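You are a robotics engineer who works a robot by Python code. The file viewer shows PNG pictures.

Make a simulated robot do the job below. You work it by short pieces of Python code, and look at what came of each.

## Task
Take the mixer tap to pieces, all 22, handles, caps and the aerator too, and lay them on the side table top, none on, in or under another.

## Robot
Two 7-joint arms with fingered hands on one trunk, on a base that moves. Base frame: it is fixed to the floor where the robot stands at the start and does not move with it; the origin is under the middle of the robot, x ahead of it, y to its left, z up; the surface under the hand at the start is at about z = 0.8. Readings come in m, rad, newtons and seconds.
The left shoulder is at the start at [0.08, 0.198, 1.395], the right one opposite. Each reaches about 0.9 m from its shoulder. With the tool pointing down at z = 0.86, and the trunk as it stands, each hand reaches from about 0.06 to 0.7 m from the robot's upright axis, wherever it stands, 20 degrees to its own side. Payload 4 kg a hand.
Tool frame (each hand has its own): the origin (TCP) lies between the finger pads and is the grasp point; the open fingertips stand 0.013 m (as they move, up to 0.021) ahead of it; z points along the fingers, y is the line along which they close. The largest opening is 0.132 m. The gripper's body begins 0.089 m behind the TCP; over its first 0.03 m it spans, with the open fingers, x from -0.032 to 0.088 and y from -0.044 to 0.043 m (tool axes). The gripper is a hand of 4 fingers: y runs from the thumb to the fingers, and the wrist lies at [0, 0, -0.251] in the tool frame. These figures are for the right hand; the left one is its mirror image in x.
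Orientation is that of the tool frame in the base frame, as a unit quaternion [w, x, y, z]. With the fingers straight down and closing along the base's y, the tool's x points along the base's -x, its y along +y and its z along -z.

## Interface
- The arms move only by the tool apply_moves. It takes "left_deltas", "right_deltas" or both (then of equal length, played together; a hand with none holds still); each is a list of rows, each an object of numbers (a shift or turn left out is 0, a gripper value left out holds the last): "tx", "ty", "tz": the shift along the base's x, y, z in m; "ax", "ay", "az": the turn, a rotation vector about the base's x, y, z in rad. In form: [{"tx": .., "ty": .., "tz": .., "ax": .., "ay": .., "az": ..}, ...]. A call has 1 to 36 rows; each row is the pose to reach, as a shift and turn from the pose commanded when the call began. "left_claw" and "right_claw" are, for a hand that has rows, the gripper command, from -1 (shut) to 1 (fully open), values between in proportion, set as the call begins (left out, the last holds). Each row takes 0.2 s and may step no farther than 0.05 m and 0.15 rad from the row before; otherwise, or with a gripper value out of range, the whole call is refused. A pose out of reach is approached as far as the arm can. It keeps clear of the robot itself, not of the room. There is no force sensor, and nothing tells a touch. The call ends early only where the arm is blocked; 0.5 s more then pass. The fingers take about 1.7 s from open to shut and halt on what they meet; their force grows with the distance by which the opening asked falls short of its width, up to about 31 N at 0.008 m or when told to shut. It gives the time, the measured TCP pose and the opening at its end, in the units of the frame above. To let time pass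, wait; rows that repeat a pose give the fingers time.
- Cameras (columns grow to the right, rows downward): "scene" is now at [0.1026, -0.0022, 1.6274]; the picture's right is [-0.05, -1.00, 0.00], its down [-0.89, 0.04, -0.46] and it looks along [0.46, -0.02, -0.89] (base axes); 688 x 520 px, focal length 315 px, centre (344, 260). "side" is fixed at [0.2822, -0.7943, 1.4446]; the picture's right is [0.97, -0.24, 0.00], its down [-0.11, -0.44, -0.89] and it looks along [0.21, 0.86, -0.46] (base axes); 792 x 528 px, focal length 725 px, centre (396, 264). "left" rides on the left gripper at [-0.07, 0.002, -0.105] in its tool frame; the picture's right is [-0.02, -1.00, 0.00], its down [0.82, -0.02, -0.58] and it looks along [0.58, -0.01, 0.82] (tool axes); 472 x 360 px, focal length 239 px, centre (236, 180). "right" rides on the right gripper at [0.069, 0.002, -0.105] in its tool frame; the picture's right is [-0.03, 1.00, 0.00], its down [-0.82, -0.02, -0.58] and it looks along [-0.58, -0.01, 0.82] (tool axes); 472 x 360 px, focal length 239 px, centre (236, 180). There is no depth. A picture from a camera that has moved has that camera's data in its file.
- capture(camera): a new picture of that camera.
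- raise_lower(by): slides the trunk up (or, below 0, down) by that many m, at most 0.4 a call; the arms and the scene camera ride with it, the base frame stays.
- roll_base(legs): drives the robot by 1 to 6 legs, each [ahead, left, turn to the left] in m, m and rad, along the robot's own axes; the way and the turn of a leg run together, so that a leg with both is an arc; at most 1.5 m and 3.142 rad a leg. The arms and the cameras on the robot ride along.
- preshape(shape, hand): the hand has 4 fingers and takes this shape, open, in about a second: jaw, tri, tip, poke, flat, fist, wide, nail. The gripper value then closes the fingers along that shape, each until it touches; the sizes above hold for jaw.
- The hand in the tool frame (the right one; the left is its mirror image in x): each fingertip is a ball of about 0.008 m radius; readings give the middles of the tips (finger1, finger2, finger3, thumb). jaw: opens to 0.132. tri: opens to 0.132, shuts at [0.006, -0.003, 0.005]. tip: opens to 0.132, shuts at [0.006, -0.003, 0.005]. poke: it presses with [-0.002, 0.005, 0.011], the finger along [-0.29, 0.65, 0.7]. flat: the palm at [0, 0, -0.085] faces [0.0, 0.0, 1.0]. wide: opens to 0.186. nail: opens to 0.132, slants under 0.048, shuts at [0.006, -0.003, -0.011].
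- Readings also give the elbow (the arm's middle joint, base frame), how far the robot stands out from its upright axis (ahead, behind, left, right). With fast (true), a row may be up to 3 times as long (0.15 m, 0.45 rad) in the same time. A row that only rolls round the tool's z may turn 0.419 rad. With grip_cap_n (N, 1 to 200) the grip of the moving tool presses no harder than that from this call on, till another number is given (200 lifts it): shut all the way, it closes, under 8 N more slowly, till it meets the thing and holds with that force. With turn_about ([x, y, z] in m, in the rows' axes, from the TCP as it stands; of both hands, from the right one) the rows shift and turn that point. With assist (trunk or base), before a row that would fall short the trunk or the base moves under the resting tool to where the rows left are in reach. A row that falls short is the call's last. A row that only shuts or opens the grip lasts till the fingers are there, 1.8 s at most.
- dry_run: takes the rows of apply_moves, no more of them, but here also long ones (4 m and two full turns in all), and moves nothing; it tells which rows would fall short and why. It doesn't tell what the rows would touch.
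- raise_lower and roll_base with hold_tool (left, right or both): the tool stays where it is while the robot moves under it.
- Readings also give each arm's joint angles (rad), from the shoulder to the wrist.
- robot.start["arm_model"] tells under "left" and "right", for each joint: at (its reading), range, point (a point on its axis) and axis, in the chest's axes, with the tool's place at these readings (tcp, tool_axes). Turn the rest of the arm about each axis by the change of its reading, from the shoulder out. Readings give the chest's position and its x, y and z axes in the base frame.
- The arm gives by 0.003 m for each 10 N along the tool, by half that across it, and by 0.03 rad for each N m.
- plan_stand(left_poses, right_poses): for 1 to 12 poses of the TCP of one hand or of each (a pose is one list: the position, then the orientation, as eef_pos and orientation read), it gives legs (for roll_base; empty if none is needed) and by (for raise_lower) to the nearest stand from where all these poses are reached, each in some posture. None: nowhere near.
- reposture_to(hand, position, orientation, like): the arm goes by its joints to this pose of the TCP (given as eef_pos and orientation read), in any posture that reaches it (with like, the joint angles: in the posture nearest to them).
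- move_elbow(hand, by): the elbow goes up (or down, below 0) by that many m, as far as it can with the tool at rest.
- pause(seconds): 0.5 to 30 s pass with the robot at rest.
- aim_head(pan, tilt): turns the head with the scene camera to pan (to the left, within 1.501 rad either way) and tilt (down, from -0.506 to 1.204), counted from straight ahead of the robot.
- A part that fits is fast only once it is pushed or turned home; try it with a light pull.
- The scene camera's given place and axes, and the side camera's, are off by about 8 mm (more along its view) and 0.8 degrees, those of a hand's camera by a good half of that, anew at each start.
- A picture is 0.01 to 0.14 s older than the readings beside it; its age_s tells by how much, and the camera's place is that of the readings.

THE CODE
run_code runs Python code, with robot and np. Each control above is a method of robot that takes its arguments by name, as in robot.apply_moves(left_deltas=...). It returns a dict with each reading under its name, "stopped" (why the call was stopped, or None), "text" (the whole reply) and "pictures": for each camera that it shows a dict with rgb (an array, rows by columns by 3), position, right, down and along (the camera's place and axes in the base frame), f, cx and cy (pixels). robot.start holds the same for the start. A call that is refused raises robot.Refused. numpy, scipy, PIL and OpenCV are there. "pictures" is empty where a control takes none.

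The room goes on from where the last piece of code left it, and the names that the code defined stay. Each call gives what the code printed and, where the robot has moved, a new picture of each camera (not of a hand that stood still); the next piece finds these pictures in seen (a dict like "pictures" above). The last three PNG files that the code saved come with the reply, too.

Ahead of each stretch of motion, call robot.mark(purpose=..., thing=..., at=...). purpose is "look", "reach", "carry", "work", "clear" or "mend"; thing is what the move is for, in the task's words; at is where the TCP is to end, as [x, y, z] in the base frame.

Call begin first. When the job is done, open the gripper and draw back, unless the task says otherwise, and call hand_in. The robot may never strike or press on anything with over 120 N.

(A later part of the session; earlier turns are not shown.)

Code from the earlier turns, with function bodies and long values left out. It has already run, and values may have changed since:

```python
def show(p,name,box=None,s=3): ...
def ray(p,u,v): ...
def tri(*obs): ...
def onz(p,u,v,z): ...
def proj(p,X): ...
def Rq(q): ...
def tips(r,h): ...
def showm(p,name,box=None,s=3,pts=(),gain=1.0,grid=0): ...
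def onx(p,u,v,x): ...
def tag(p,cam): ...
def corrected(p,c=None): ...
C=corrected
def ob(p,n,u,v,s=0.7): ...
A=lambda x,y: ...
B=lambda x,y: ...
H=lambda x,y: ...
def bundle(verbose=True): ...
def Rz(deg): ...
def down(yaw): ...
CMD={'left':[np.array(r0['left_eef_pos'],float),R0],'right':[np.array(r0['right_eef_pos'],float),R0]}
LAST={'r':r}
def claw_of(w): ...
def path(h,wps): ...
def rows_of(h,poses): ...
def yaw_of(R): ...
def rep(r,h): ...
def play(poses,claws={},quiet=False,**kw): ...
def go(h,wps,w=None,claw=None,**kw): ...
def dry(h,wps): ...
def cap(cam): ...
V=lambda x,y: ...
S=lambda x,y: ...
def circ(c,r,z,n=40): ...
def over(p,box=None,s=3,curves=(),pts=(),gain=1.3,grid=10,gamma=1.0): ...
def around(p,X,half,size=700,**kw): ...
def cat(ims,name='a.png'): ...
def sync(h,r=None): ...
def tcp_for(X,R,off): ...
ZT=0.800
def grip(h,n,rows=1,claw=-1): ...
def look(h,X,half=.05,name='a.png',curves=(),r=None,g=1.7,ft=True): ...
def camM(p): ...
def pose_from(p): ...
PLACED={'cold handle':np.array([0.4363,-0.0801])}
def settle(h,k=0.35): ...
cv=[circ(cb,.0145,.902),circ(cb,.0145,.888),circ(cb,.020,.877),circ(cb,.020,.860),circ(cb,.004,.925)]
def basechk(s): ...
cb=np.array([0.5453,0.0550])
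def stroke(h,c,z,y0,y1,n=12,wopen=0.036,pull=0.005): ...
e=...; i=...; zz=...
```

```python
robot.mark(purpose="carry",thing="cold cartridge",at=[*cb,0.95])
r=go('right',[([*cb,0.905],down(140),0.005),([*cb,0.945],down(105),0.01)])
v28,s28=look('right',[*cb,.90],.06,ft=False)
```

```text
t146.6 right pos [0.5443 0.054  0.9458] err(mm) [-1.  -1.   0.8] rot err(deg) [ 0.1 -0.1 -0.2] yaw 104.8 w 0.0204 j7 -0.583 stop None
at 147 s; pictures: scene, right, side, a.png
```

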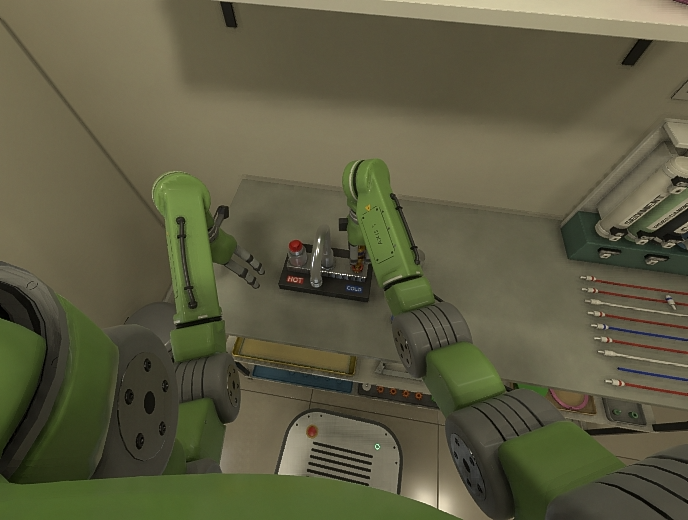

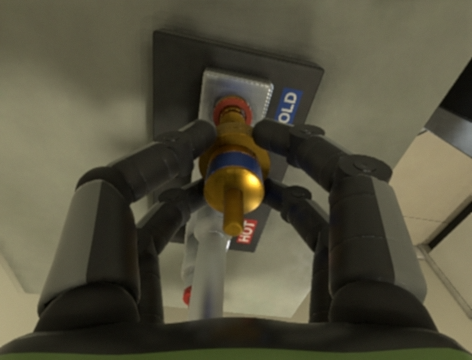

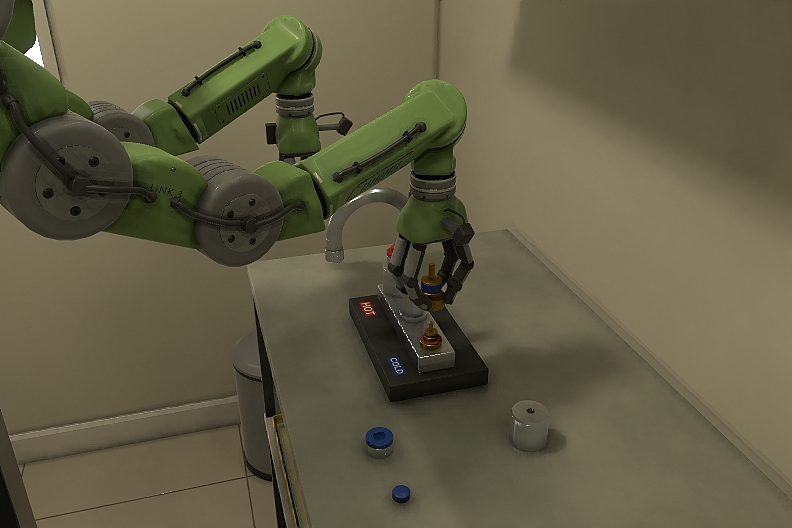

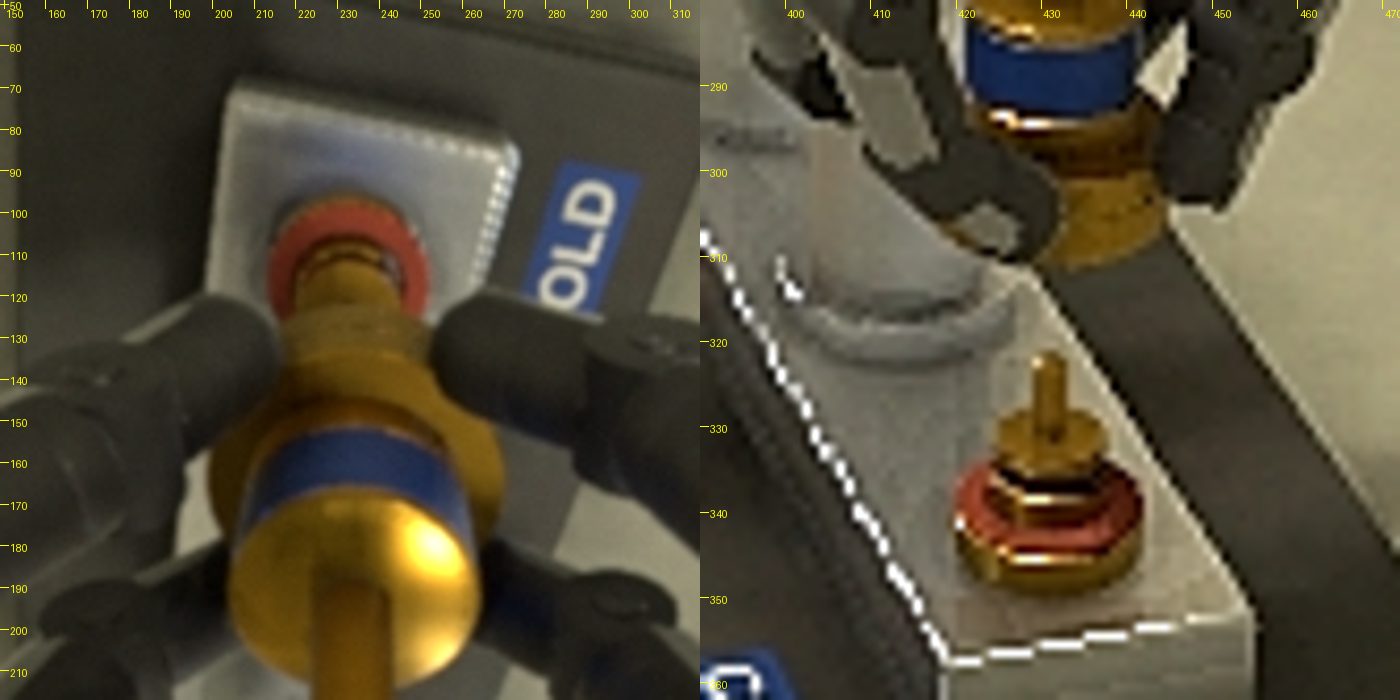

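```python
tg=np.array([0.63,-0.20,0.8195])
robot.mark(purpose="carry",thing="cold headwork",at=list(tg))
r=go('right',[([0.56,0.0,0.948],down(95),0.03),([0.60,-0.11,0.925],down(92.7),0.045),(tg+[-0.005,0.01,.06],None,0.04),(tg+[0,0,.018],None,0.022),(tg,None,0.007)])
v29,s29=look('right',[tg[0],tg[1],.82],.05,curves=[circ(tg,.020,ZT)])
cat([around(s29,[*cb,.88],.03,gain=1.9),around(cap('scene'),[*cb,.88],.03,gain=1.9)],'b.png')
```

```text
t150.4 right pos [ 0.6283 -0.2017  0.8209] err(mm) [-1.7 -1.7  1.4] rot err(deg) [ 0.3  0.  -0.3] yaw 92.4 w 0.0203 j7 -0.527 stop None
at 150 s; pictures: scene, right, side, a.png, b.png
```

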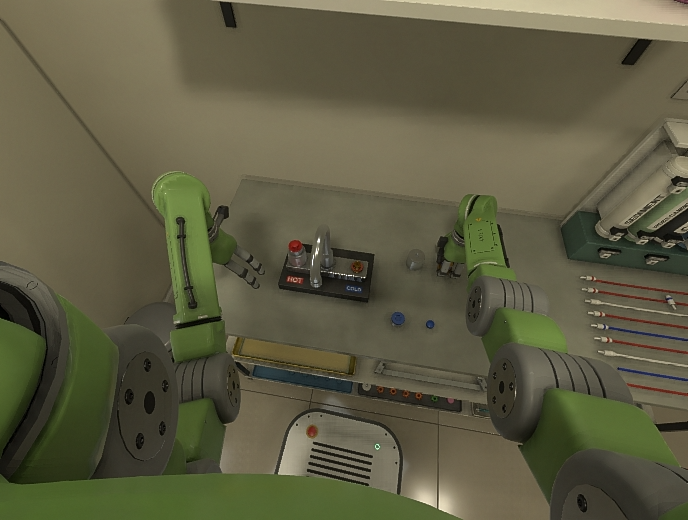

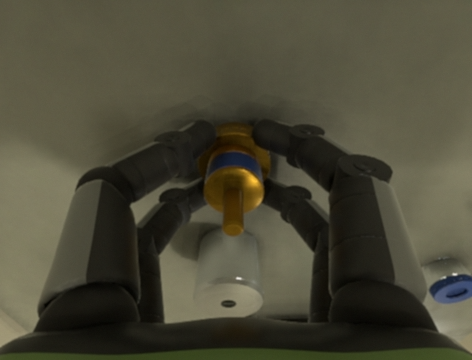

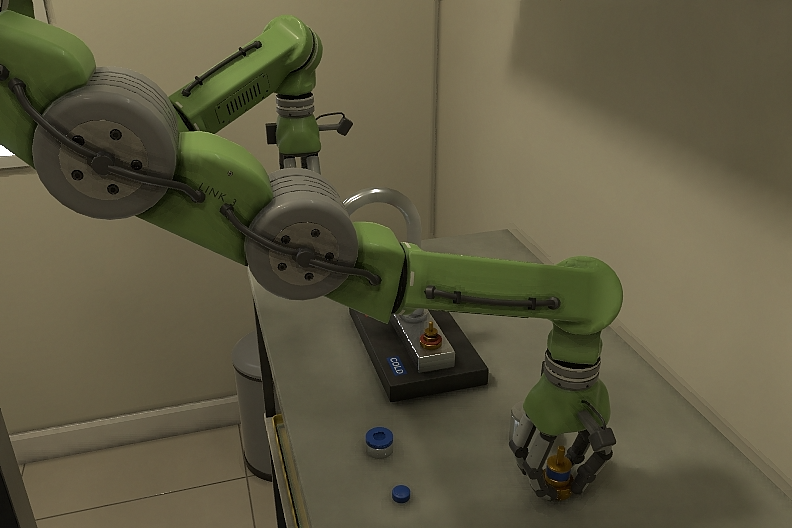

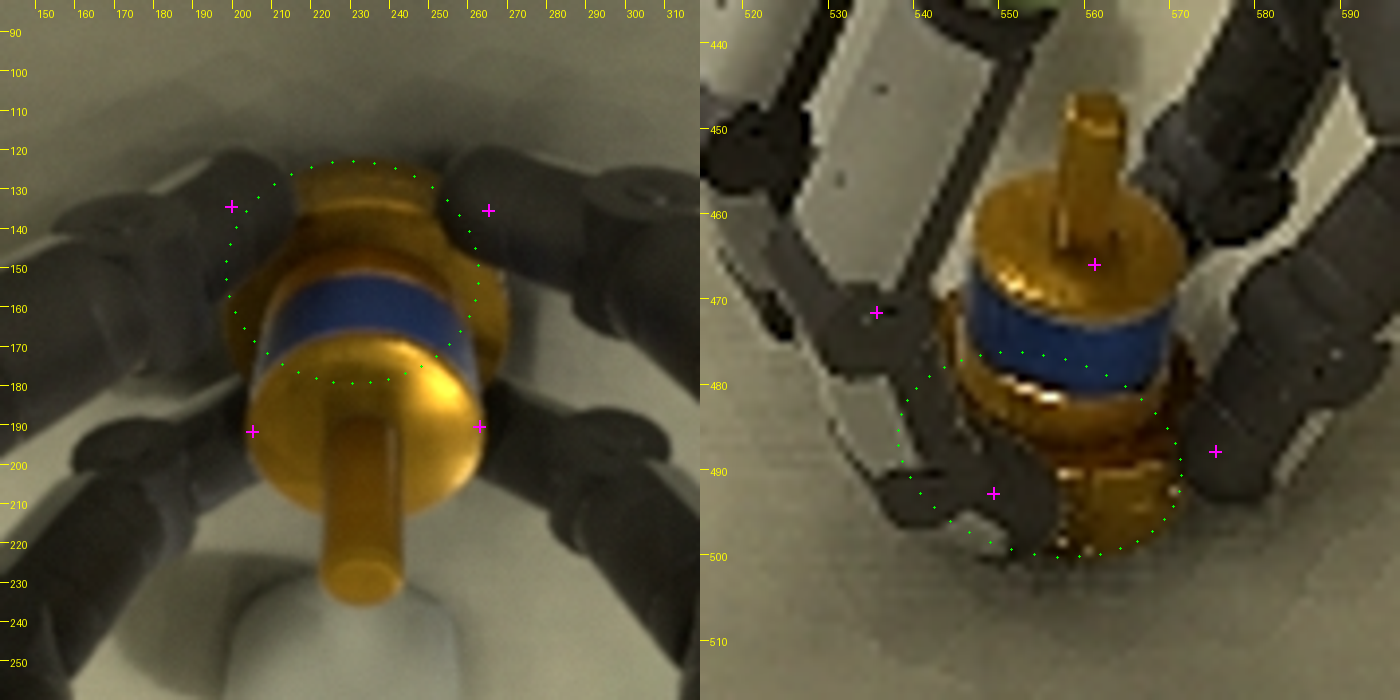

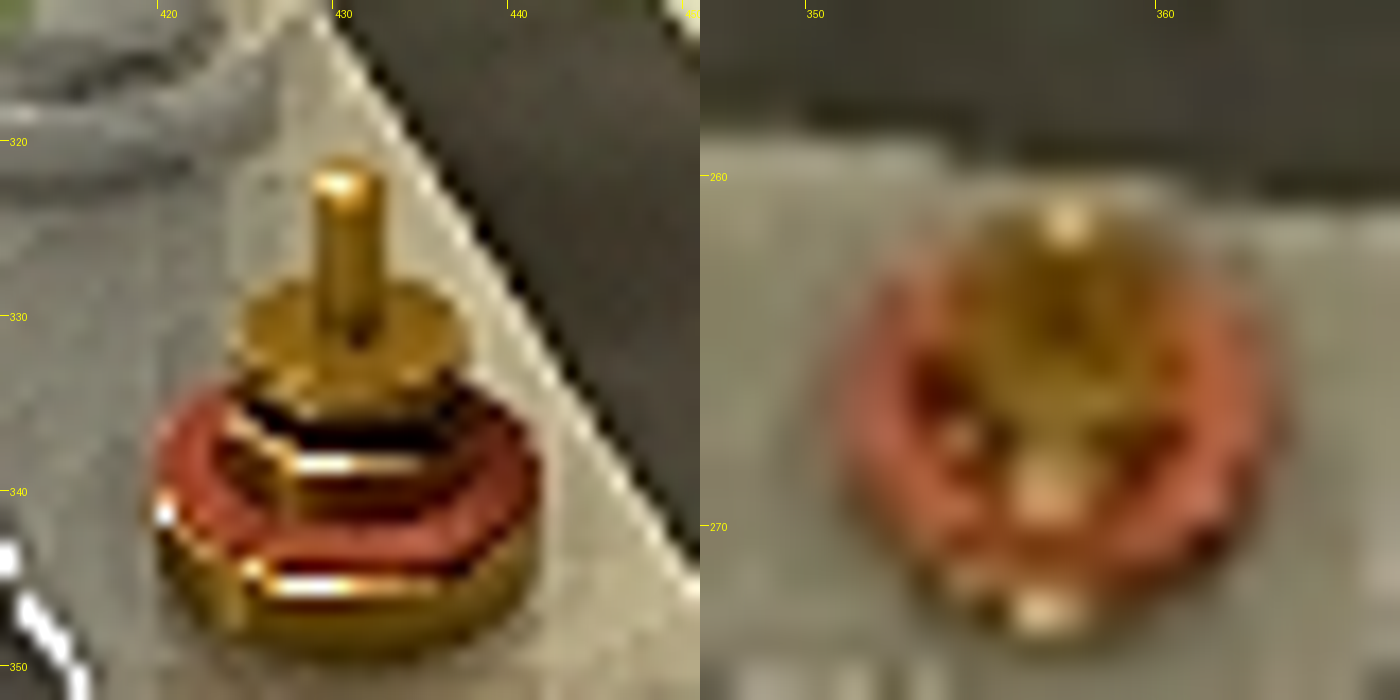

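```python
settle('right')
r=go('right',[(tg+[-0.0005,-0.0005,-.0012],None)],quiet=True)
robot.mark(purpose="clear",thing="cold headwork",at=list(tg+[0,0,.07]))
r=go('right',[(None,None)],w=0.05,quiet=True)
PLACED['cold headwork']=tg[:2].copy()
robot.mark(purpose="reach",thing="cold jumper",at=[cb[0],cb[1]+0.018,0.897])
r=go('right',[(tg+[0,0,.07],None,0.025),([0.59,-0.12,0.915],None,0.045),([cb[0],0.0,0.915],None,0.04)],w=0.045)
v30=cap('right');s30=cap('side')
r=go('right',[([cb[0],0.04,0.922],None,0.02)],w=0.045)
v31=cap('right')
cv=[circ(cb,.0155,.860),circ(cb,.0155,.868),circ(cb,.015,.8705),circ(cb,.0095,.883),circ(cb,.0025,.899)]
cat([around(v30,[*cb,.88],.028,gain=1.6),around(v31,[*cb,.88],.028,gain=1.6)],'a.png')
cat([around(v30,[*cb,.88],.028,gain=1.6,curves=cv),around(s29,[*cb,.88],.028,gain=1.6,curves=cv)],'b.png')
```

```text
t155.6 right pos [5.454e-01 6.000e-04 9.146e-01] err(mm) [ 0.1  0.6 -0.4] rot err(deg) [ 0.2  0.  -0.3] yaw 92.4 w 0.0443 j7 -0.429 stop None
t156.7 right pos [0.5455 0.0397 0.9218] err(mm) [ 0.2 -0.3 -0.2] rot err(deg) [ 0.2  0.  -0.4] yaw 92.3 w 0.0443 j7 -0.342 stop None
at 157 s; pictures: scene, right, side, a.png, b.png
```

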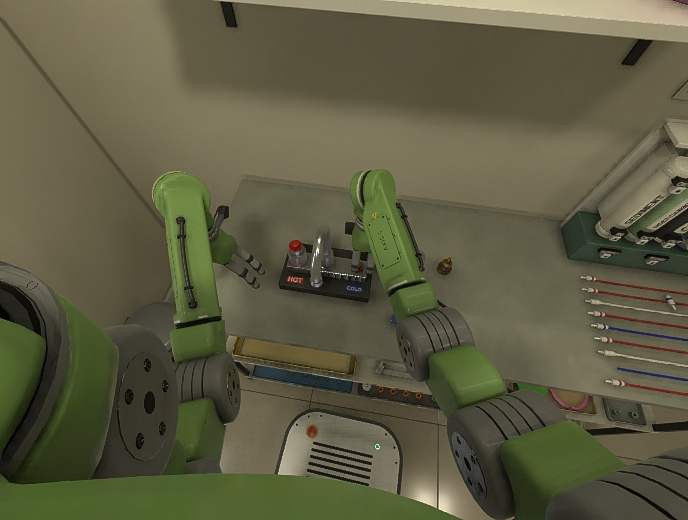

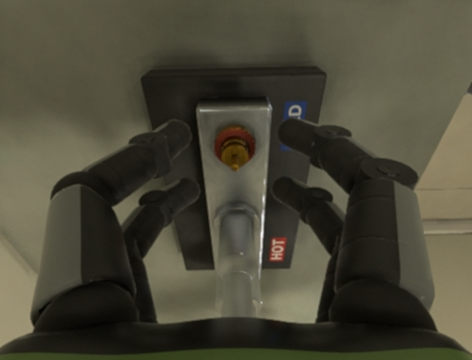

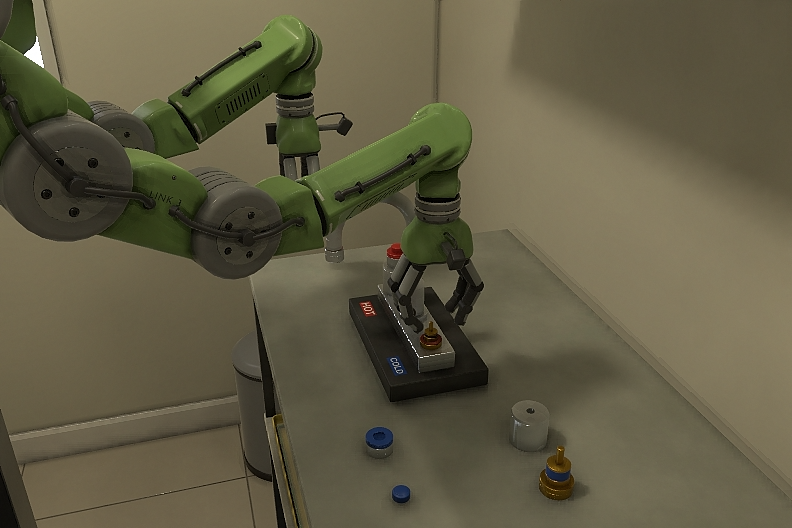

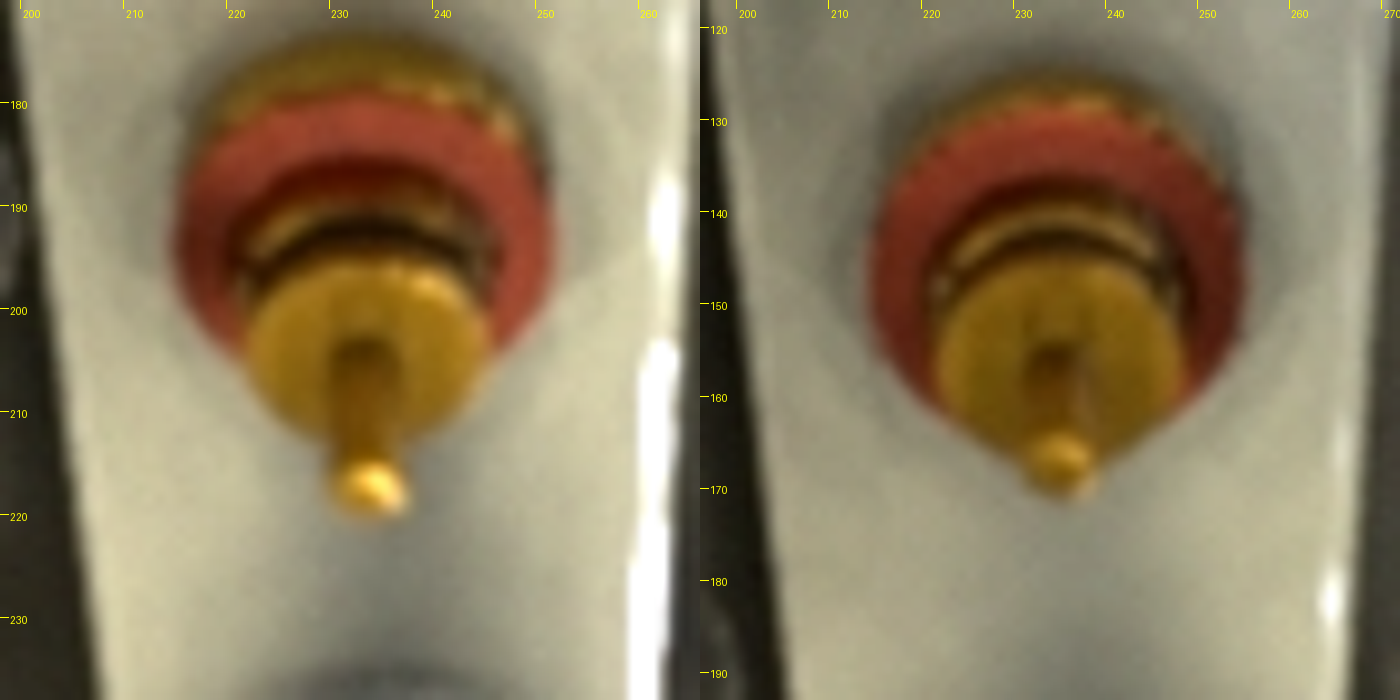

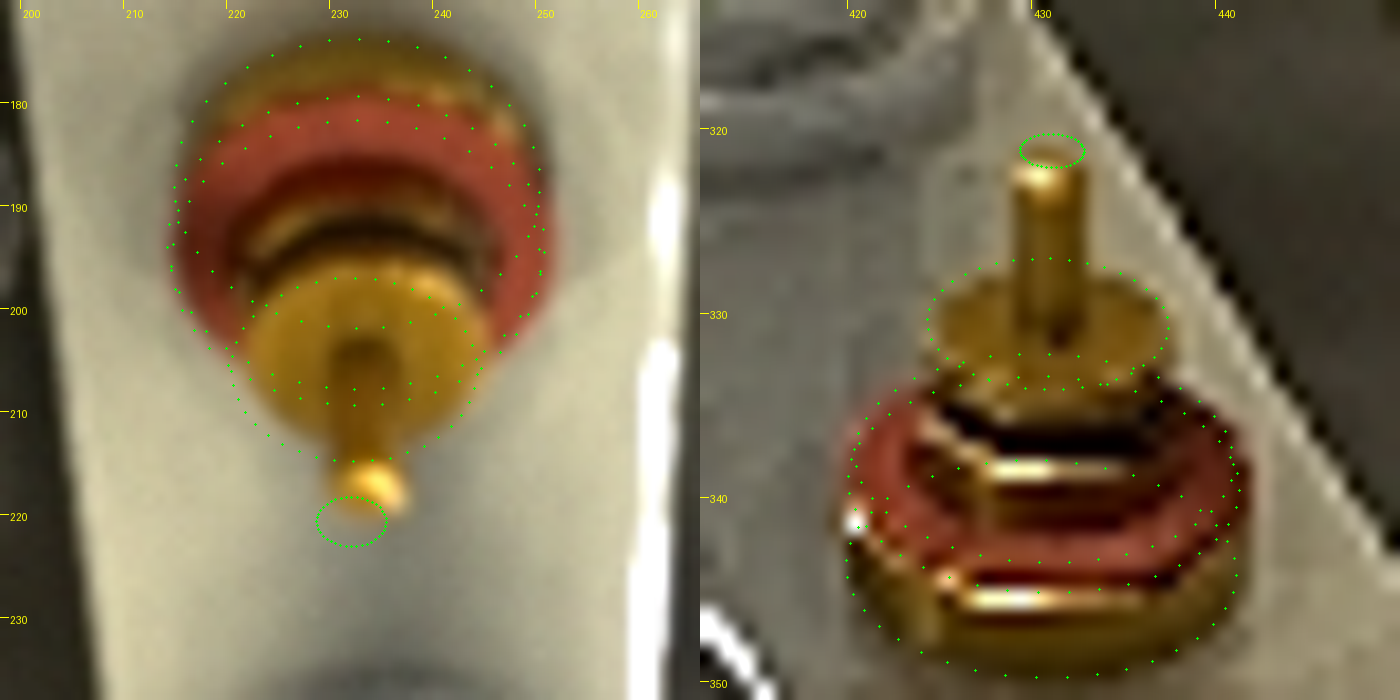

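```python
Rr=down(92.7)
st,e=tri((C(v30),234,217.3),(C(v31),235,167.3),(C(s29),431,322.3));print(st,e)
cb=np.array([0.5451,0.0548])
PB=np.array([-0.018,0,0]);PA=np.array([0.018,0,0])
g=tcp_for([*cb,0.8995],Rr,PB)
robot.mark(purpose="reach",thing="cold jumper",at=list(g))
r=go('right',[(g+[0,0,.012],Rr,0.005),(g,None,0.004)],w=0.022)
print(r['right_fingertips'])
v32,s32=look('right',[*cb,.89],.03,curves=[circ(cb,.0027,.897),circ(cb,.0095,.882)])
print(pose_from(v32)[0].round(4),g)
```

```text
[0.5445 0.0539 0.8976] [0.0009, 0.0006, 0.0004]
t158.3 right pos [0.5459 0.0385 0.8985] err(mm) [-0.   1.7 -1. ] rot err(deg) [ 0.2  0.  -0.3] yaw 92.4 w 0.0218 j7 -0.291 stop None
[[0.0181, 0.0179, 0.0049], [-0.0175, 0.0179, 0.0051], [-0.0171, -0.0181, 0.0047], [0.0172, -0.0198, 0.005]]
[0.5471 0.0375 0.8979] [0.54594792 0.03681998 0.8995    ]
at 158 s; pictures: scene, right, side, a.png
```

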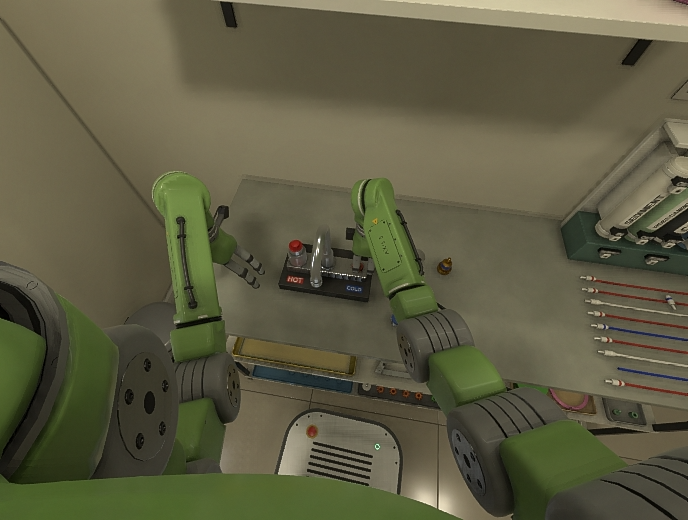

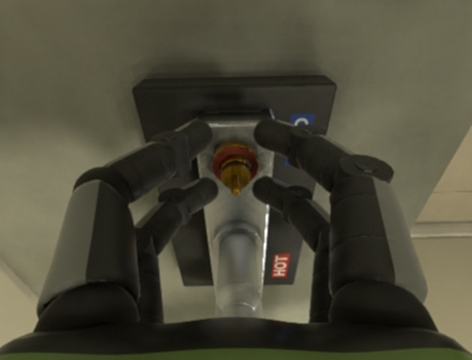

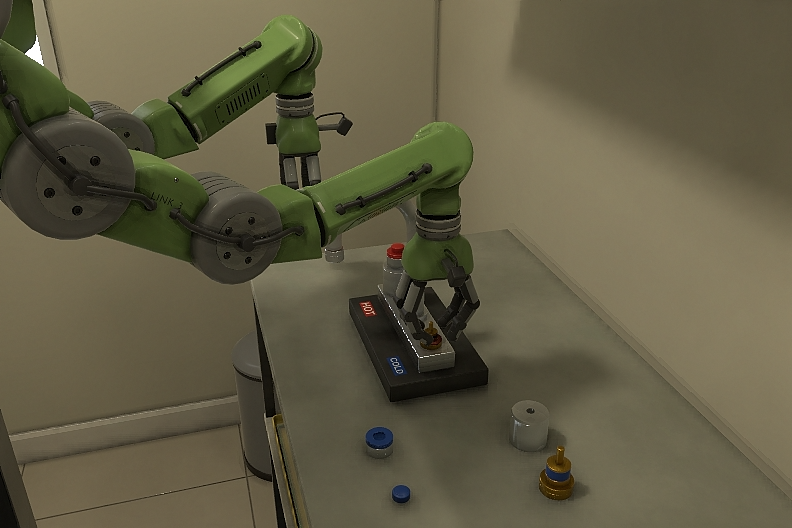

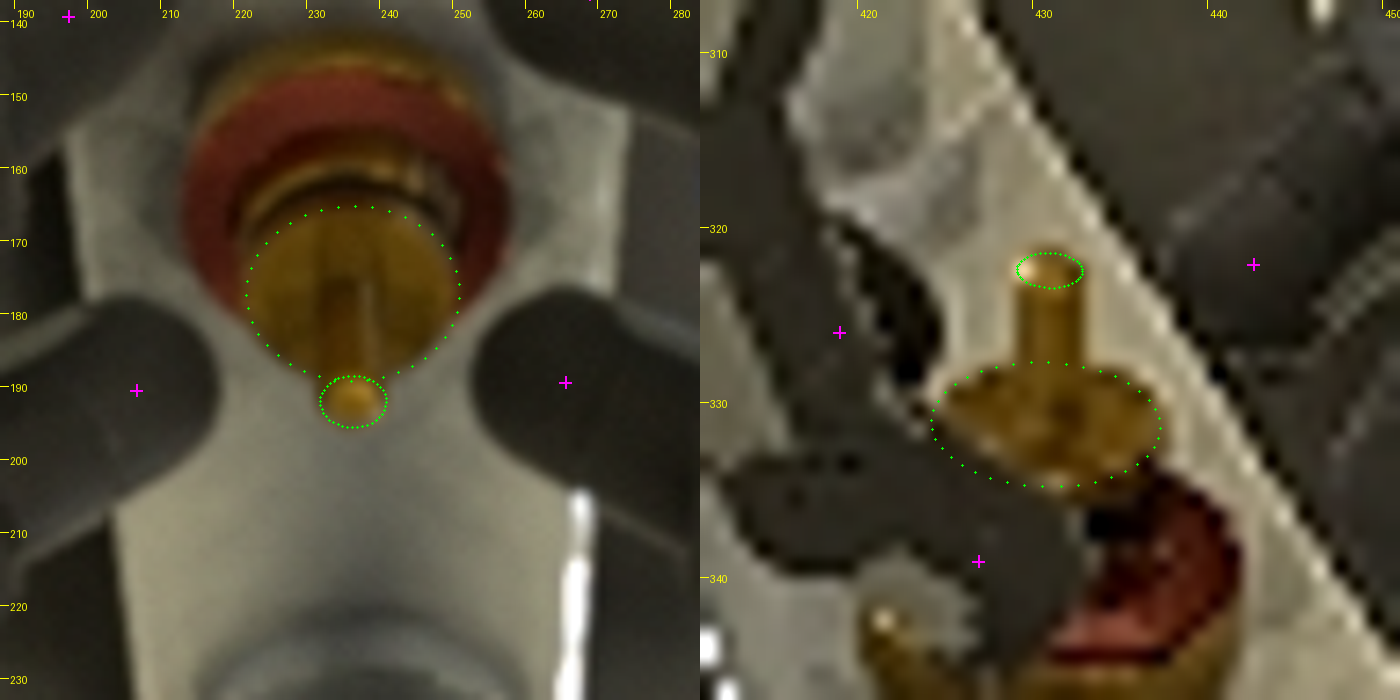

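```python
CMD['right'][0]+=[0.0004,0.0011,-0.0005]
r=go('right',[(g,None)],quiet=True)
r=grip('right',5,rows=1)
v33,s33=look('right',[*cb,.89],.03,name='b.png')
robot.mark(purpose="carry",thing="cold jumper",at=list(g+[0,0,.025]))
r=go('right',[(g+[0,0,.008],None,0.004),(g+[0,0,.025],None,0.008)])
print(r['right_fingertips'])
v34,s34=look('right',[*cb,.895],.04,ft=False)
```

```text
t160.0 right pos [0.5462 0.0364 0.8996] err(mm) [ 0.3 -0.4  0.1] rot err(deg) [ 0.1 -0.1 -0.3] yaw 92.4 w 0.0001 j7 -0.297 stop None
[[0.0171, 0.0073, 0.005], [-0.0182, 0.008, 0.0053], [-0.0182, -0.0099, 0.0051], [0.0178, -0.006, 0.0046]]
t161.6 right pos [0.5455 0.0361 0.9253] err(mm) [-0.4 -0.7  0.8] rot err(deg) [ 0.1 -0.1 -0.3] yaw 92.4 w 0.0001 j7 -0.361 stop None
[[0.0188, 0.0062, 0.006], [-0.0182, 0.008, 0.0053], [-0.0182, -0.0099, 0.0051], [0.0178, -0.006, 0.0046]]
at 162 s; pictures: scene, right, side, b.png, a.png
```

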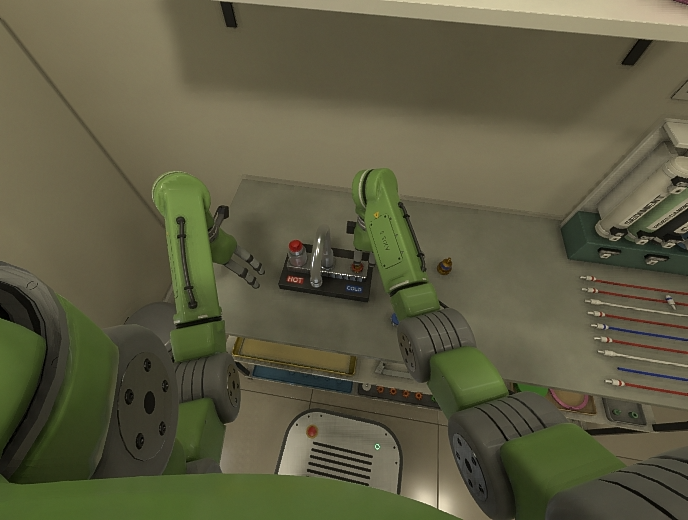

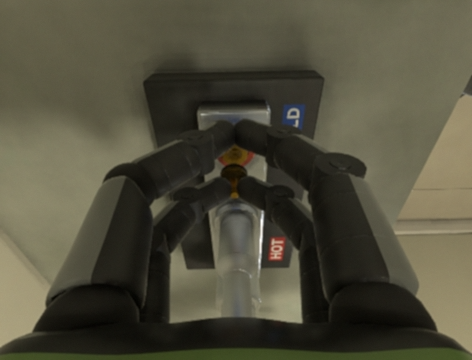

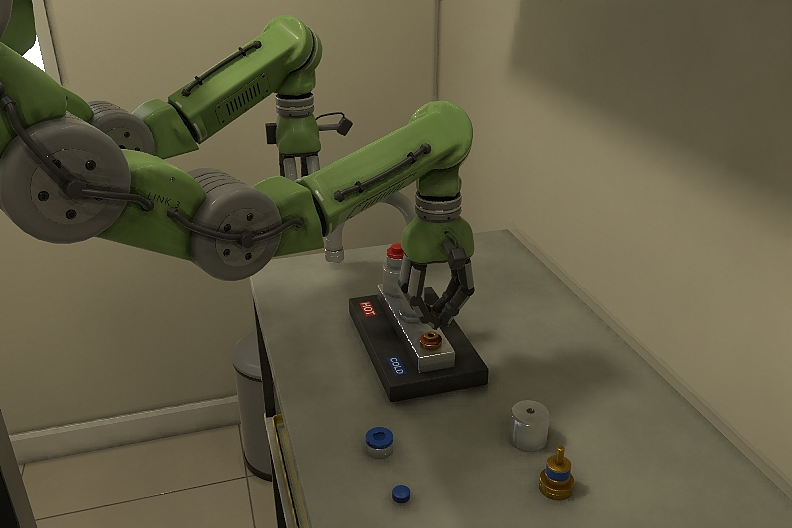

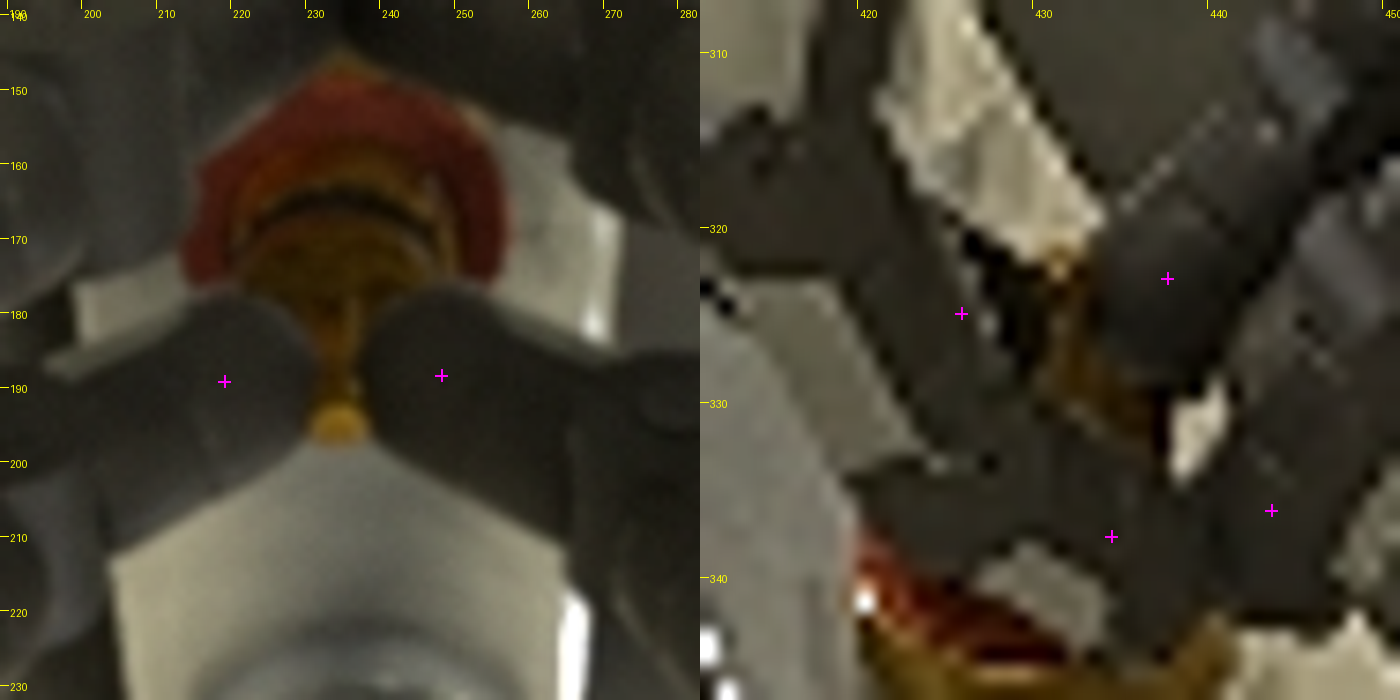

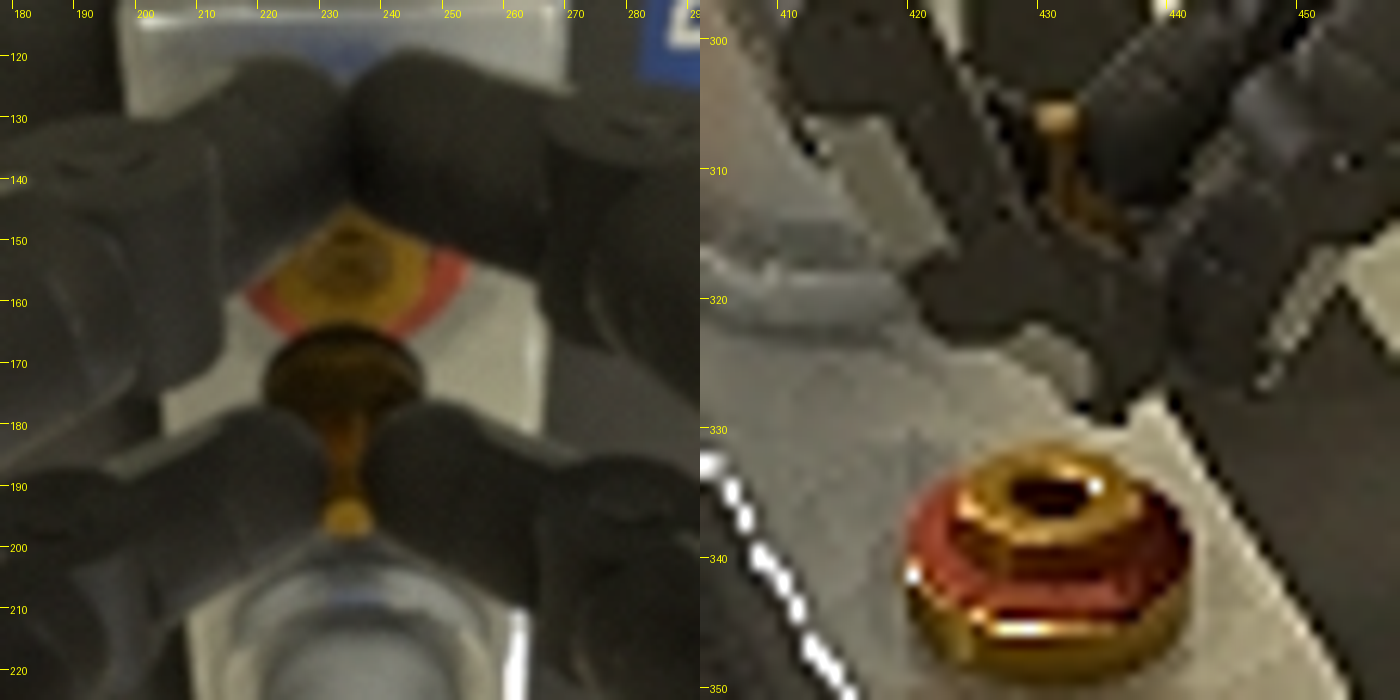

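```python
pj=np.array([0.535,-0.10])
tg=tcp_for([*pj,0.8245],Rr,PB)
robot.mark(purpose="carry",thing="cold jumper",at=list(tg))
r=go('right',[([g[0],0.0,0.925],None,0.02),(tg+[0,0.025,.07],None,0.035),(tg+[0,0,.03],None,0.025),(tg+[0,0,.008],None,0.011)])
v35,s35=look('right',[*pj,.815],.035,ft=False,name='b.png',g=2.2)
r=go('right',[(tg,None,0.004)])
v36,s36=look('right',[*pj,.815],.035,ft=False,g=2.2)
```

```text
t163.8 right pos [ 0.534  -0.1202  0.8319] err(mm) [-1.8 -2.2 -0.6] rot err(deg) [ 0.2  0.1 -0.3] yaw 92.4 w 0.0001 j7 -0.52 stop None
t164.4 right pos [ 0.5357 -0.1196  0.828 ] err(mm) [-0.1 -1.6  3.5] rot err(deg) [ 0.2 -0.2 -0.3] yaw 92.4 w 0.0001 j7 -0.506 stop None
at 164 s; pictures: scene, right, side, b.png, a.png
```

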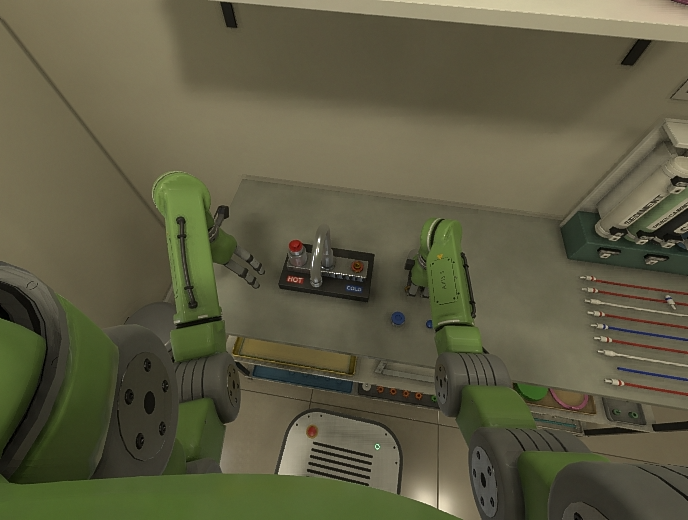

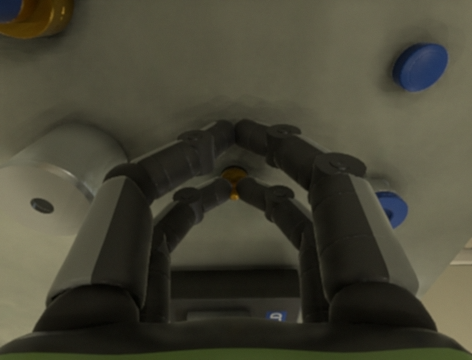

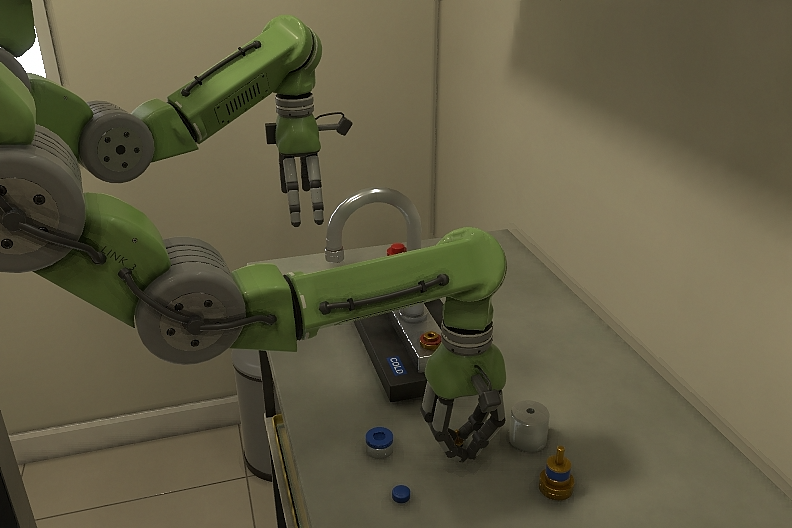

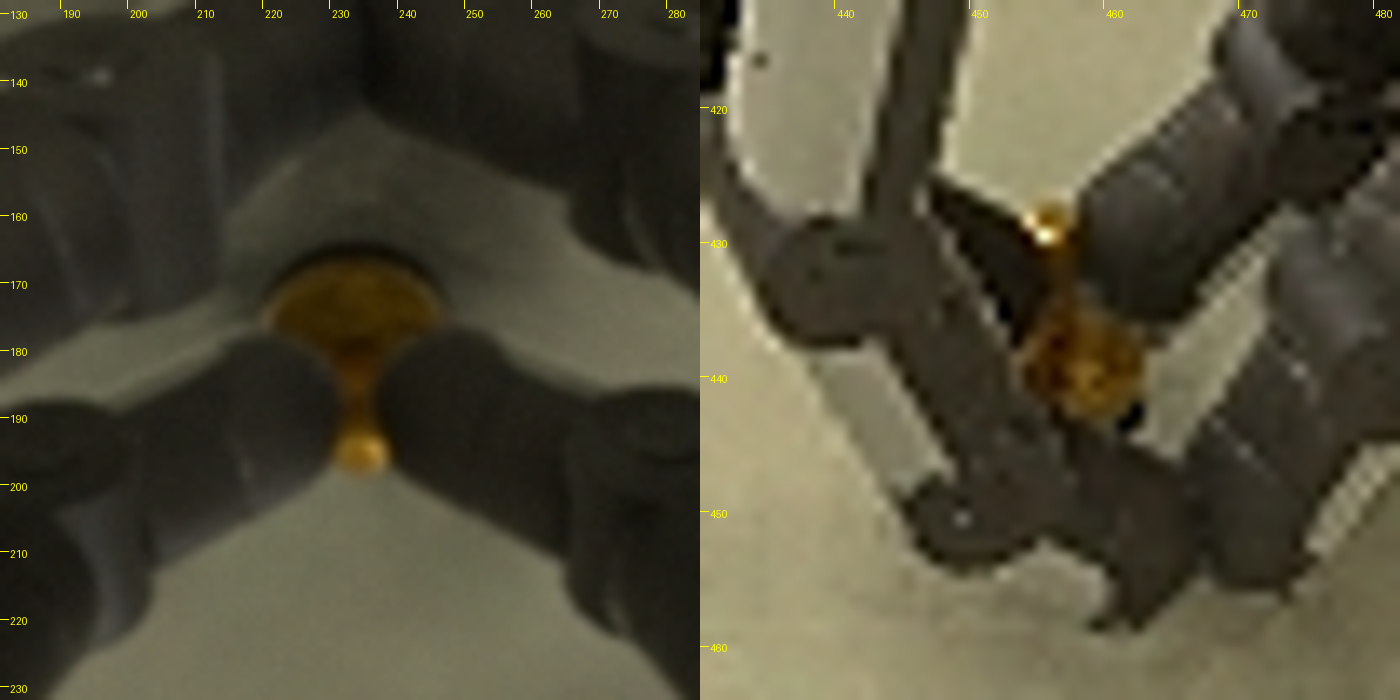

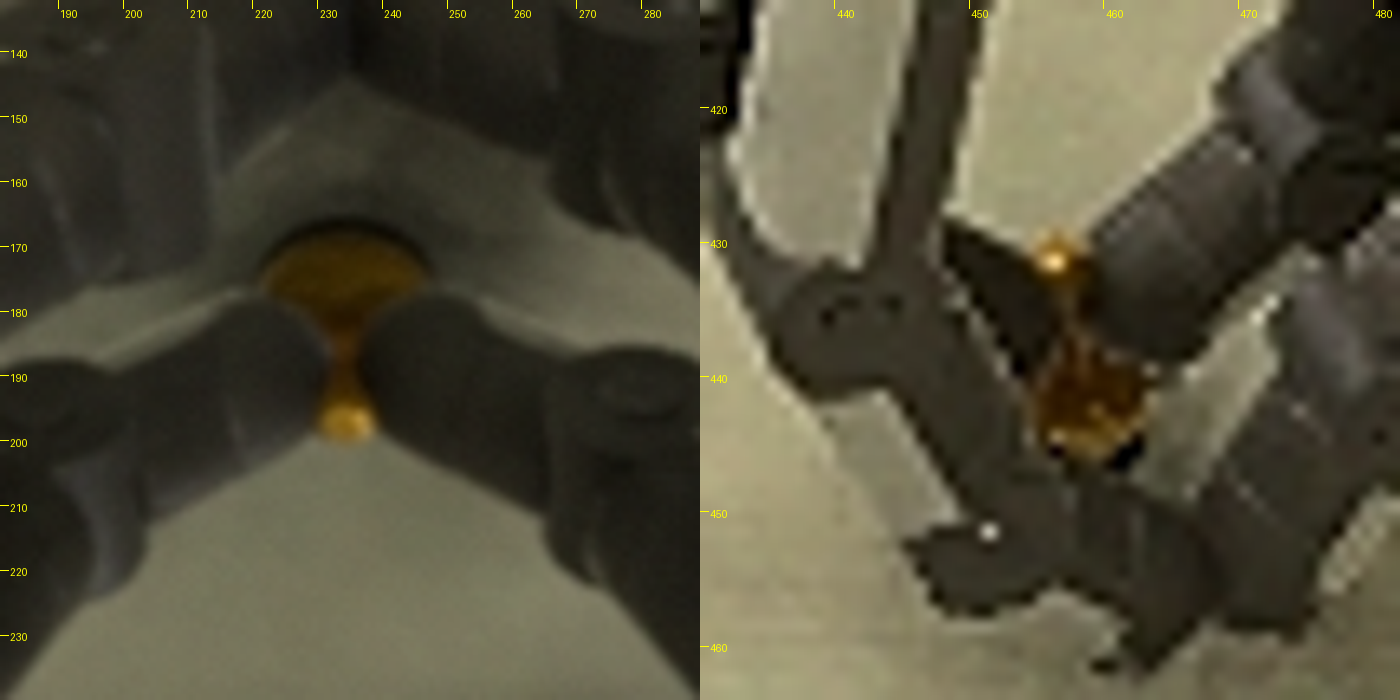

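```python
tg[2]=0.828
r=go('right',[(tg,None)],quiet=True)
robot.mark(purpose="clear",thing="cold jumper",at=list(tg+[0,0,.03]))
r=go('right',[(None,None)],w=0.035)
v37,s37=look('right',[*pj,.81],.025,ft=False,g=2.2)
```

```text
t165.9 right pos [ 0.5343 -0.1205  0.8284] err(mm) [-1.5 -2.5  0.4] rot err(deg) [ 0.2 -0.1 -0.3] yaw 92.4 w 0.0344 j7 -0.508 stop None
at 166 s; pictures: scene, right, side, a.png
```

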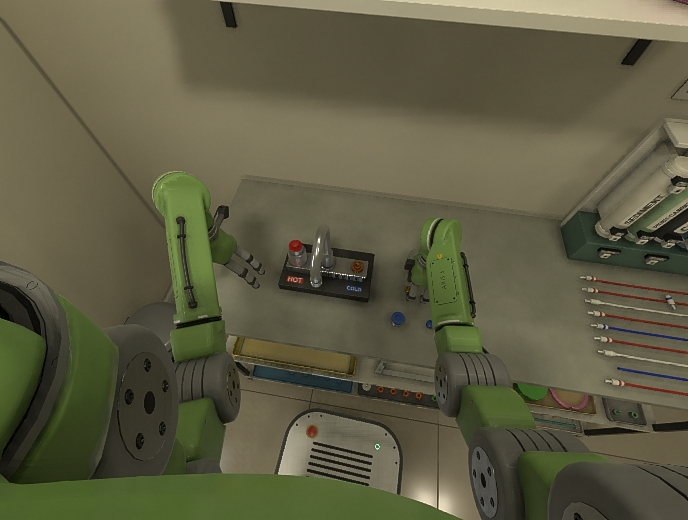

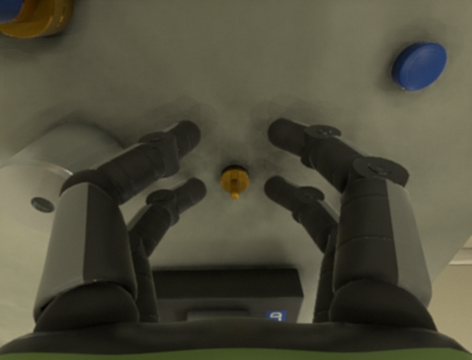

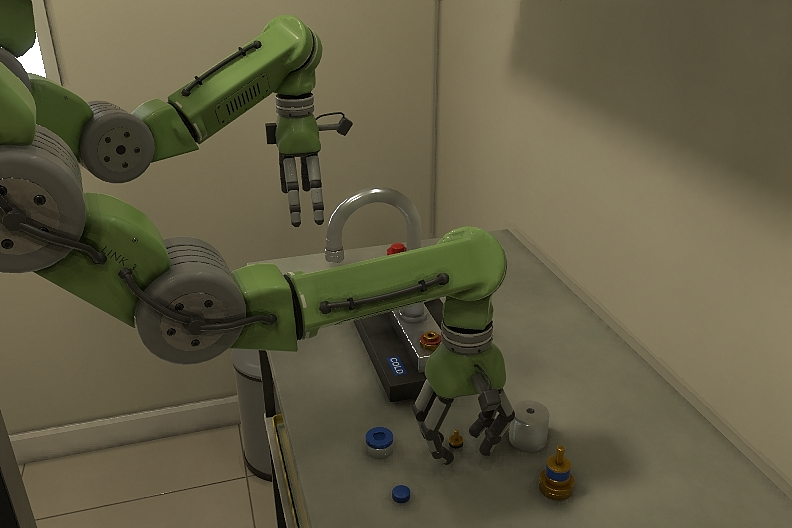

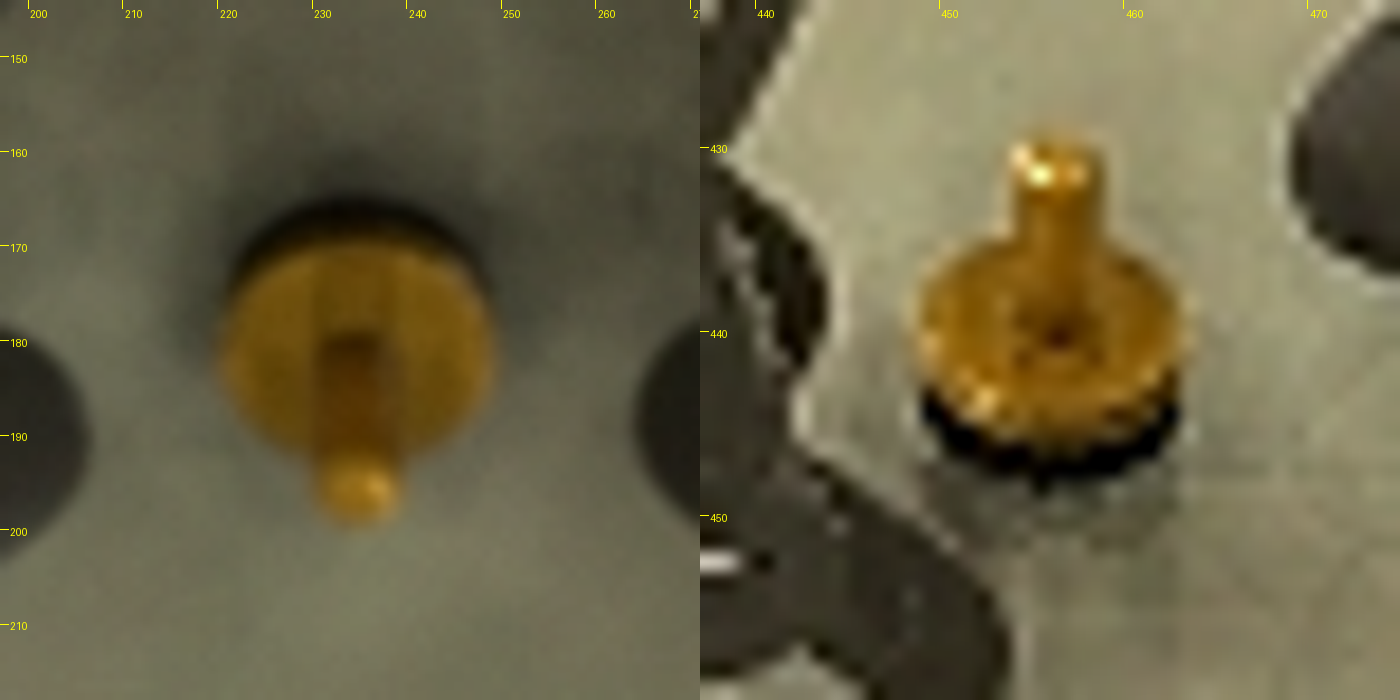

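```python
x,e=tri((C(v37),235,196),(C(s37),456.4,431));print(x,e)
x2,e=tri((C(v37),234.8,181.5),(C(s37),456.2,439.6));print(x2,e)
print(pose_from(v37)[0].round(4))
PLACED['cold jumper']=x[:2]
cvj=[circ(x2,.0095,x2[2]),circ(x2,.009,x2[2]-.006),circ(x2,.009,0.800)]
cat([around(v37,x2,.025,curves=cvj,gain=2),around(s37,x2,.025,curves=cvj,gain=2)])
cat([around(s37,[*cb,.87],.025,gain=1.8),around(s37,[0.42,0.133,.97],.03,gain=1.6)],'b.png')
```

```text
[ 0.5341 -0.1031  0.8294] [0.0, 0.0]
[ 0.5343 -0.1033  0.8152] [0.0001, 0.0001]
[ 0.5352 -0.1205  0.8269]
at 166 s; pictures: a.png, b.png
```

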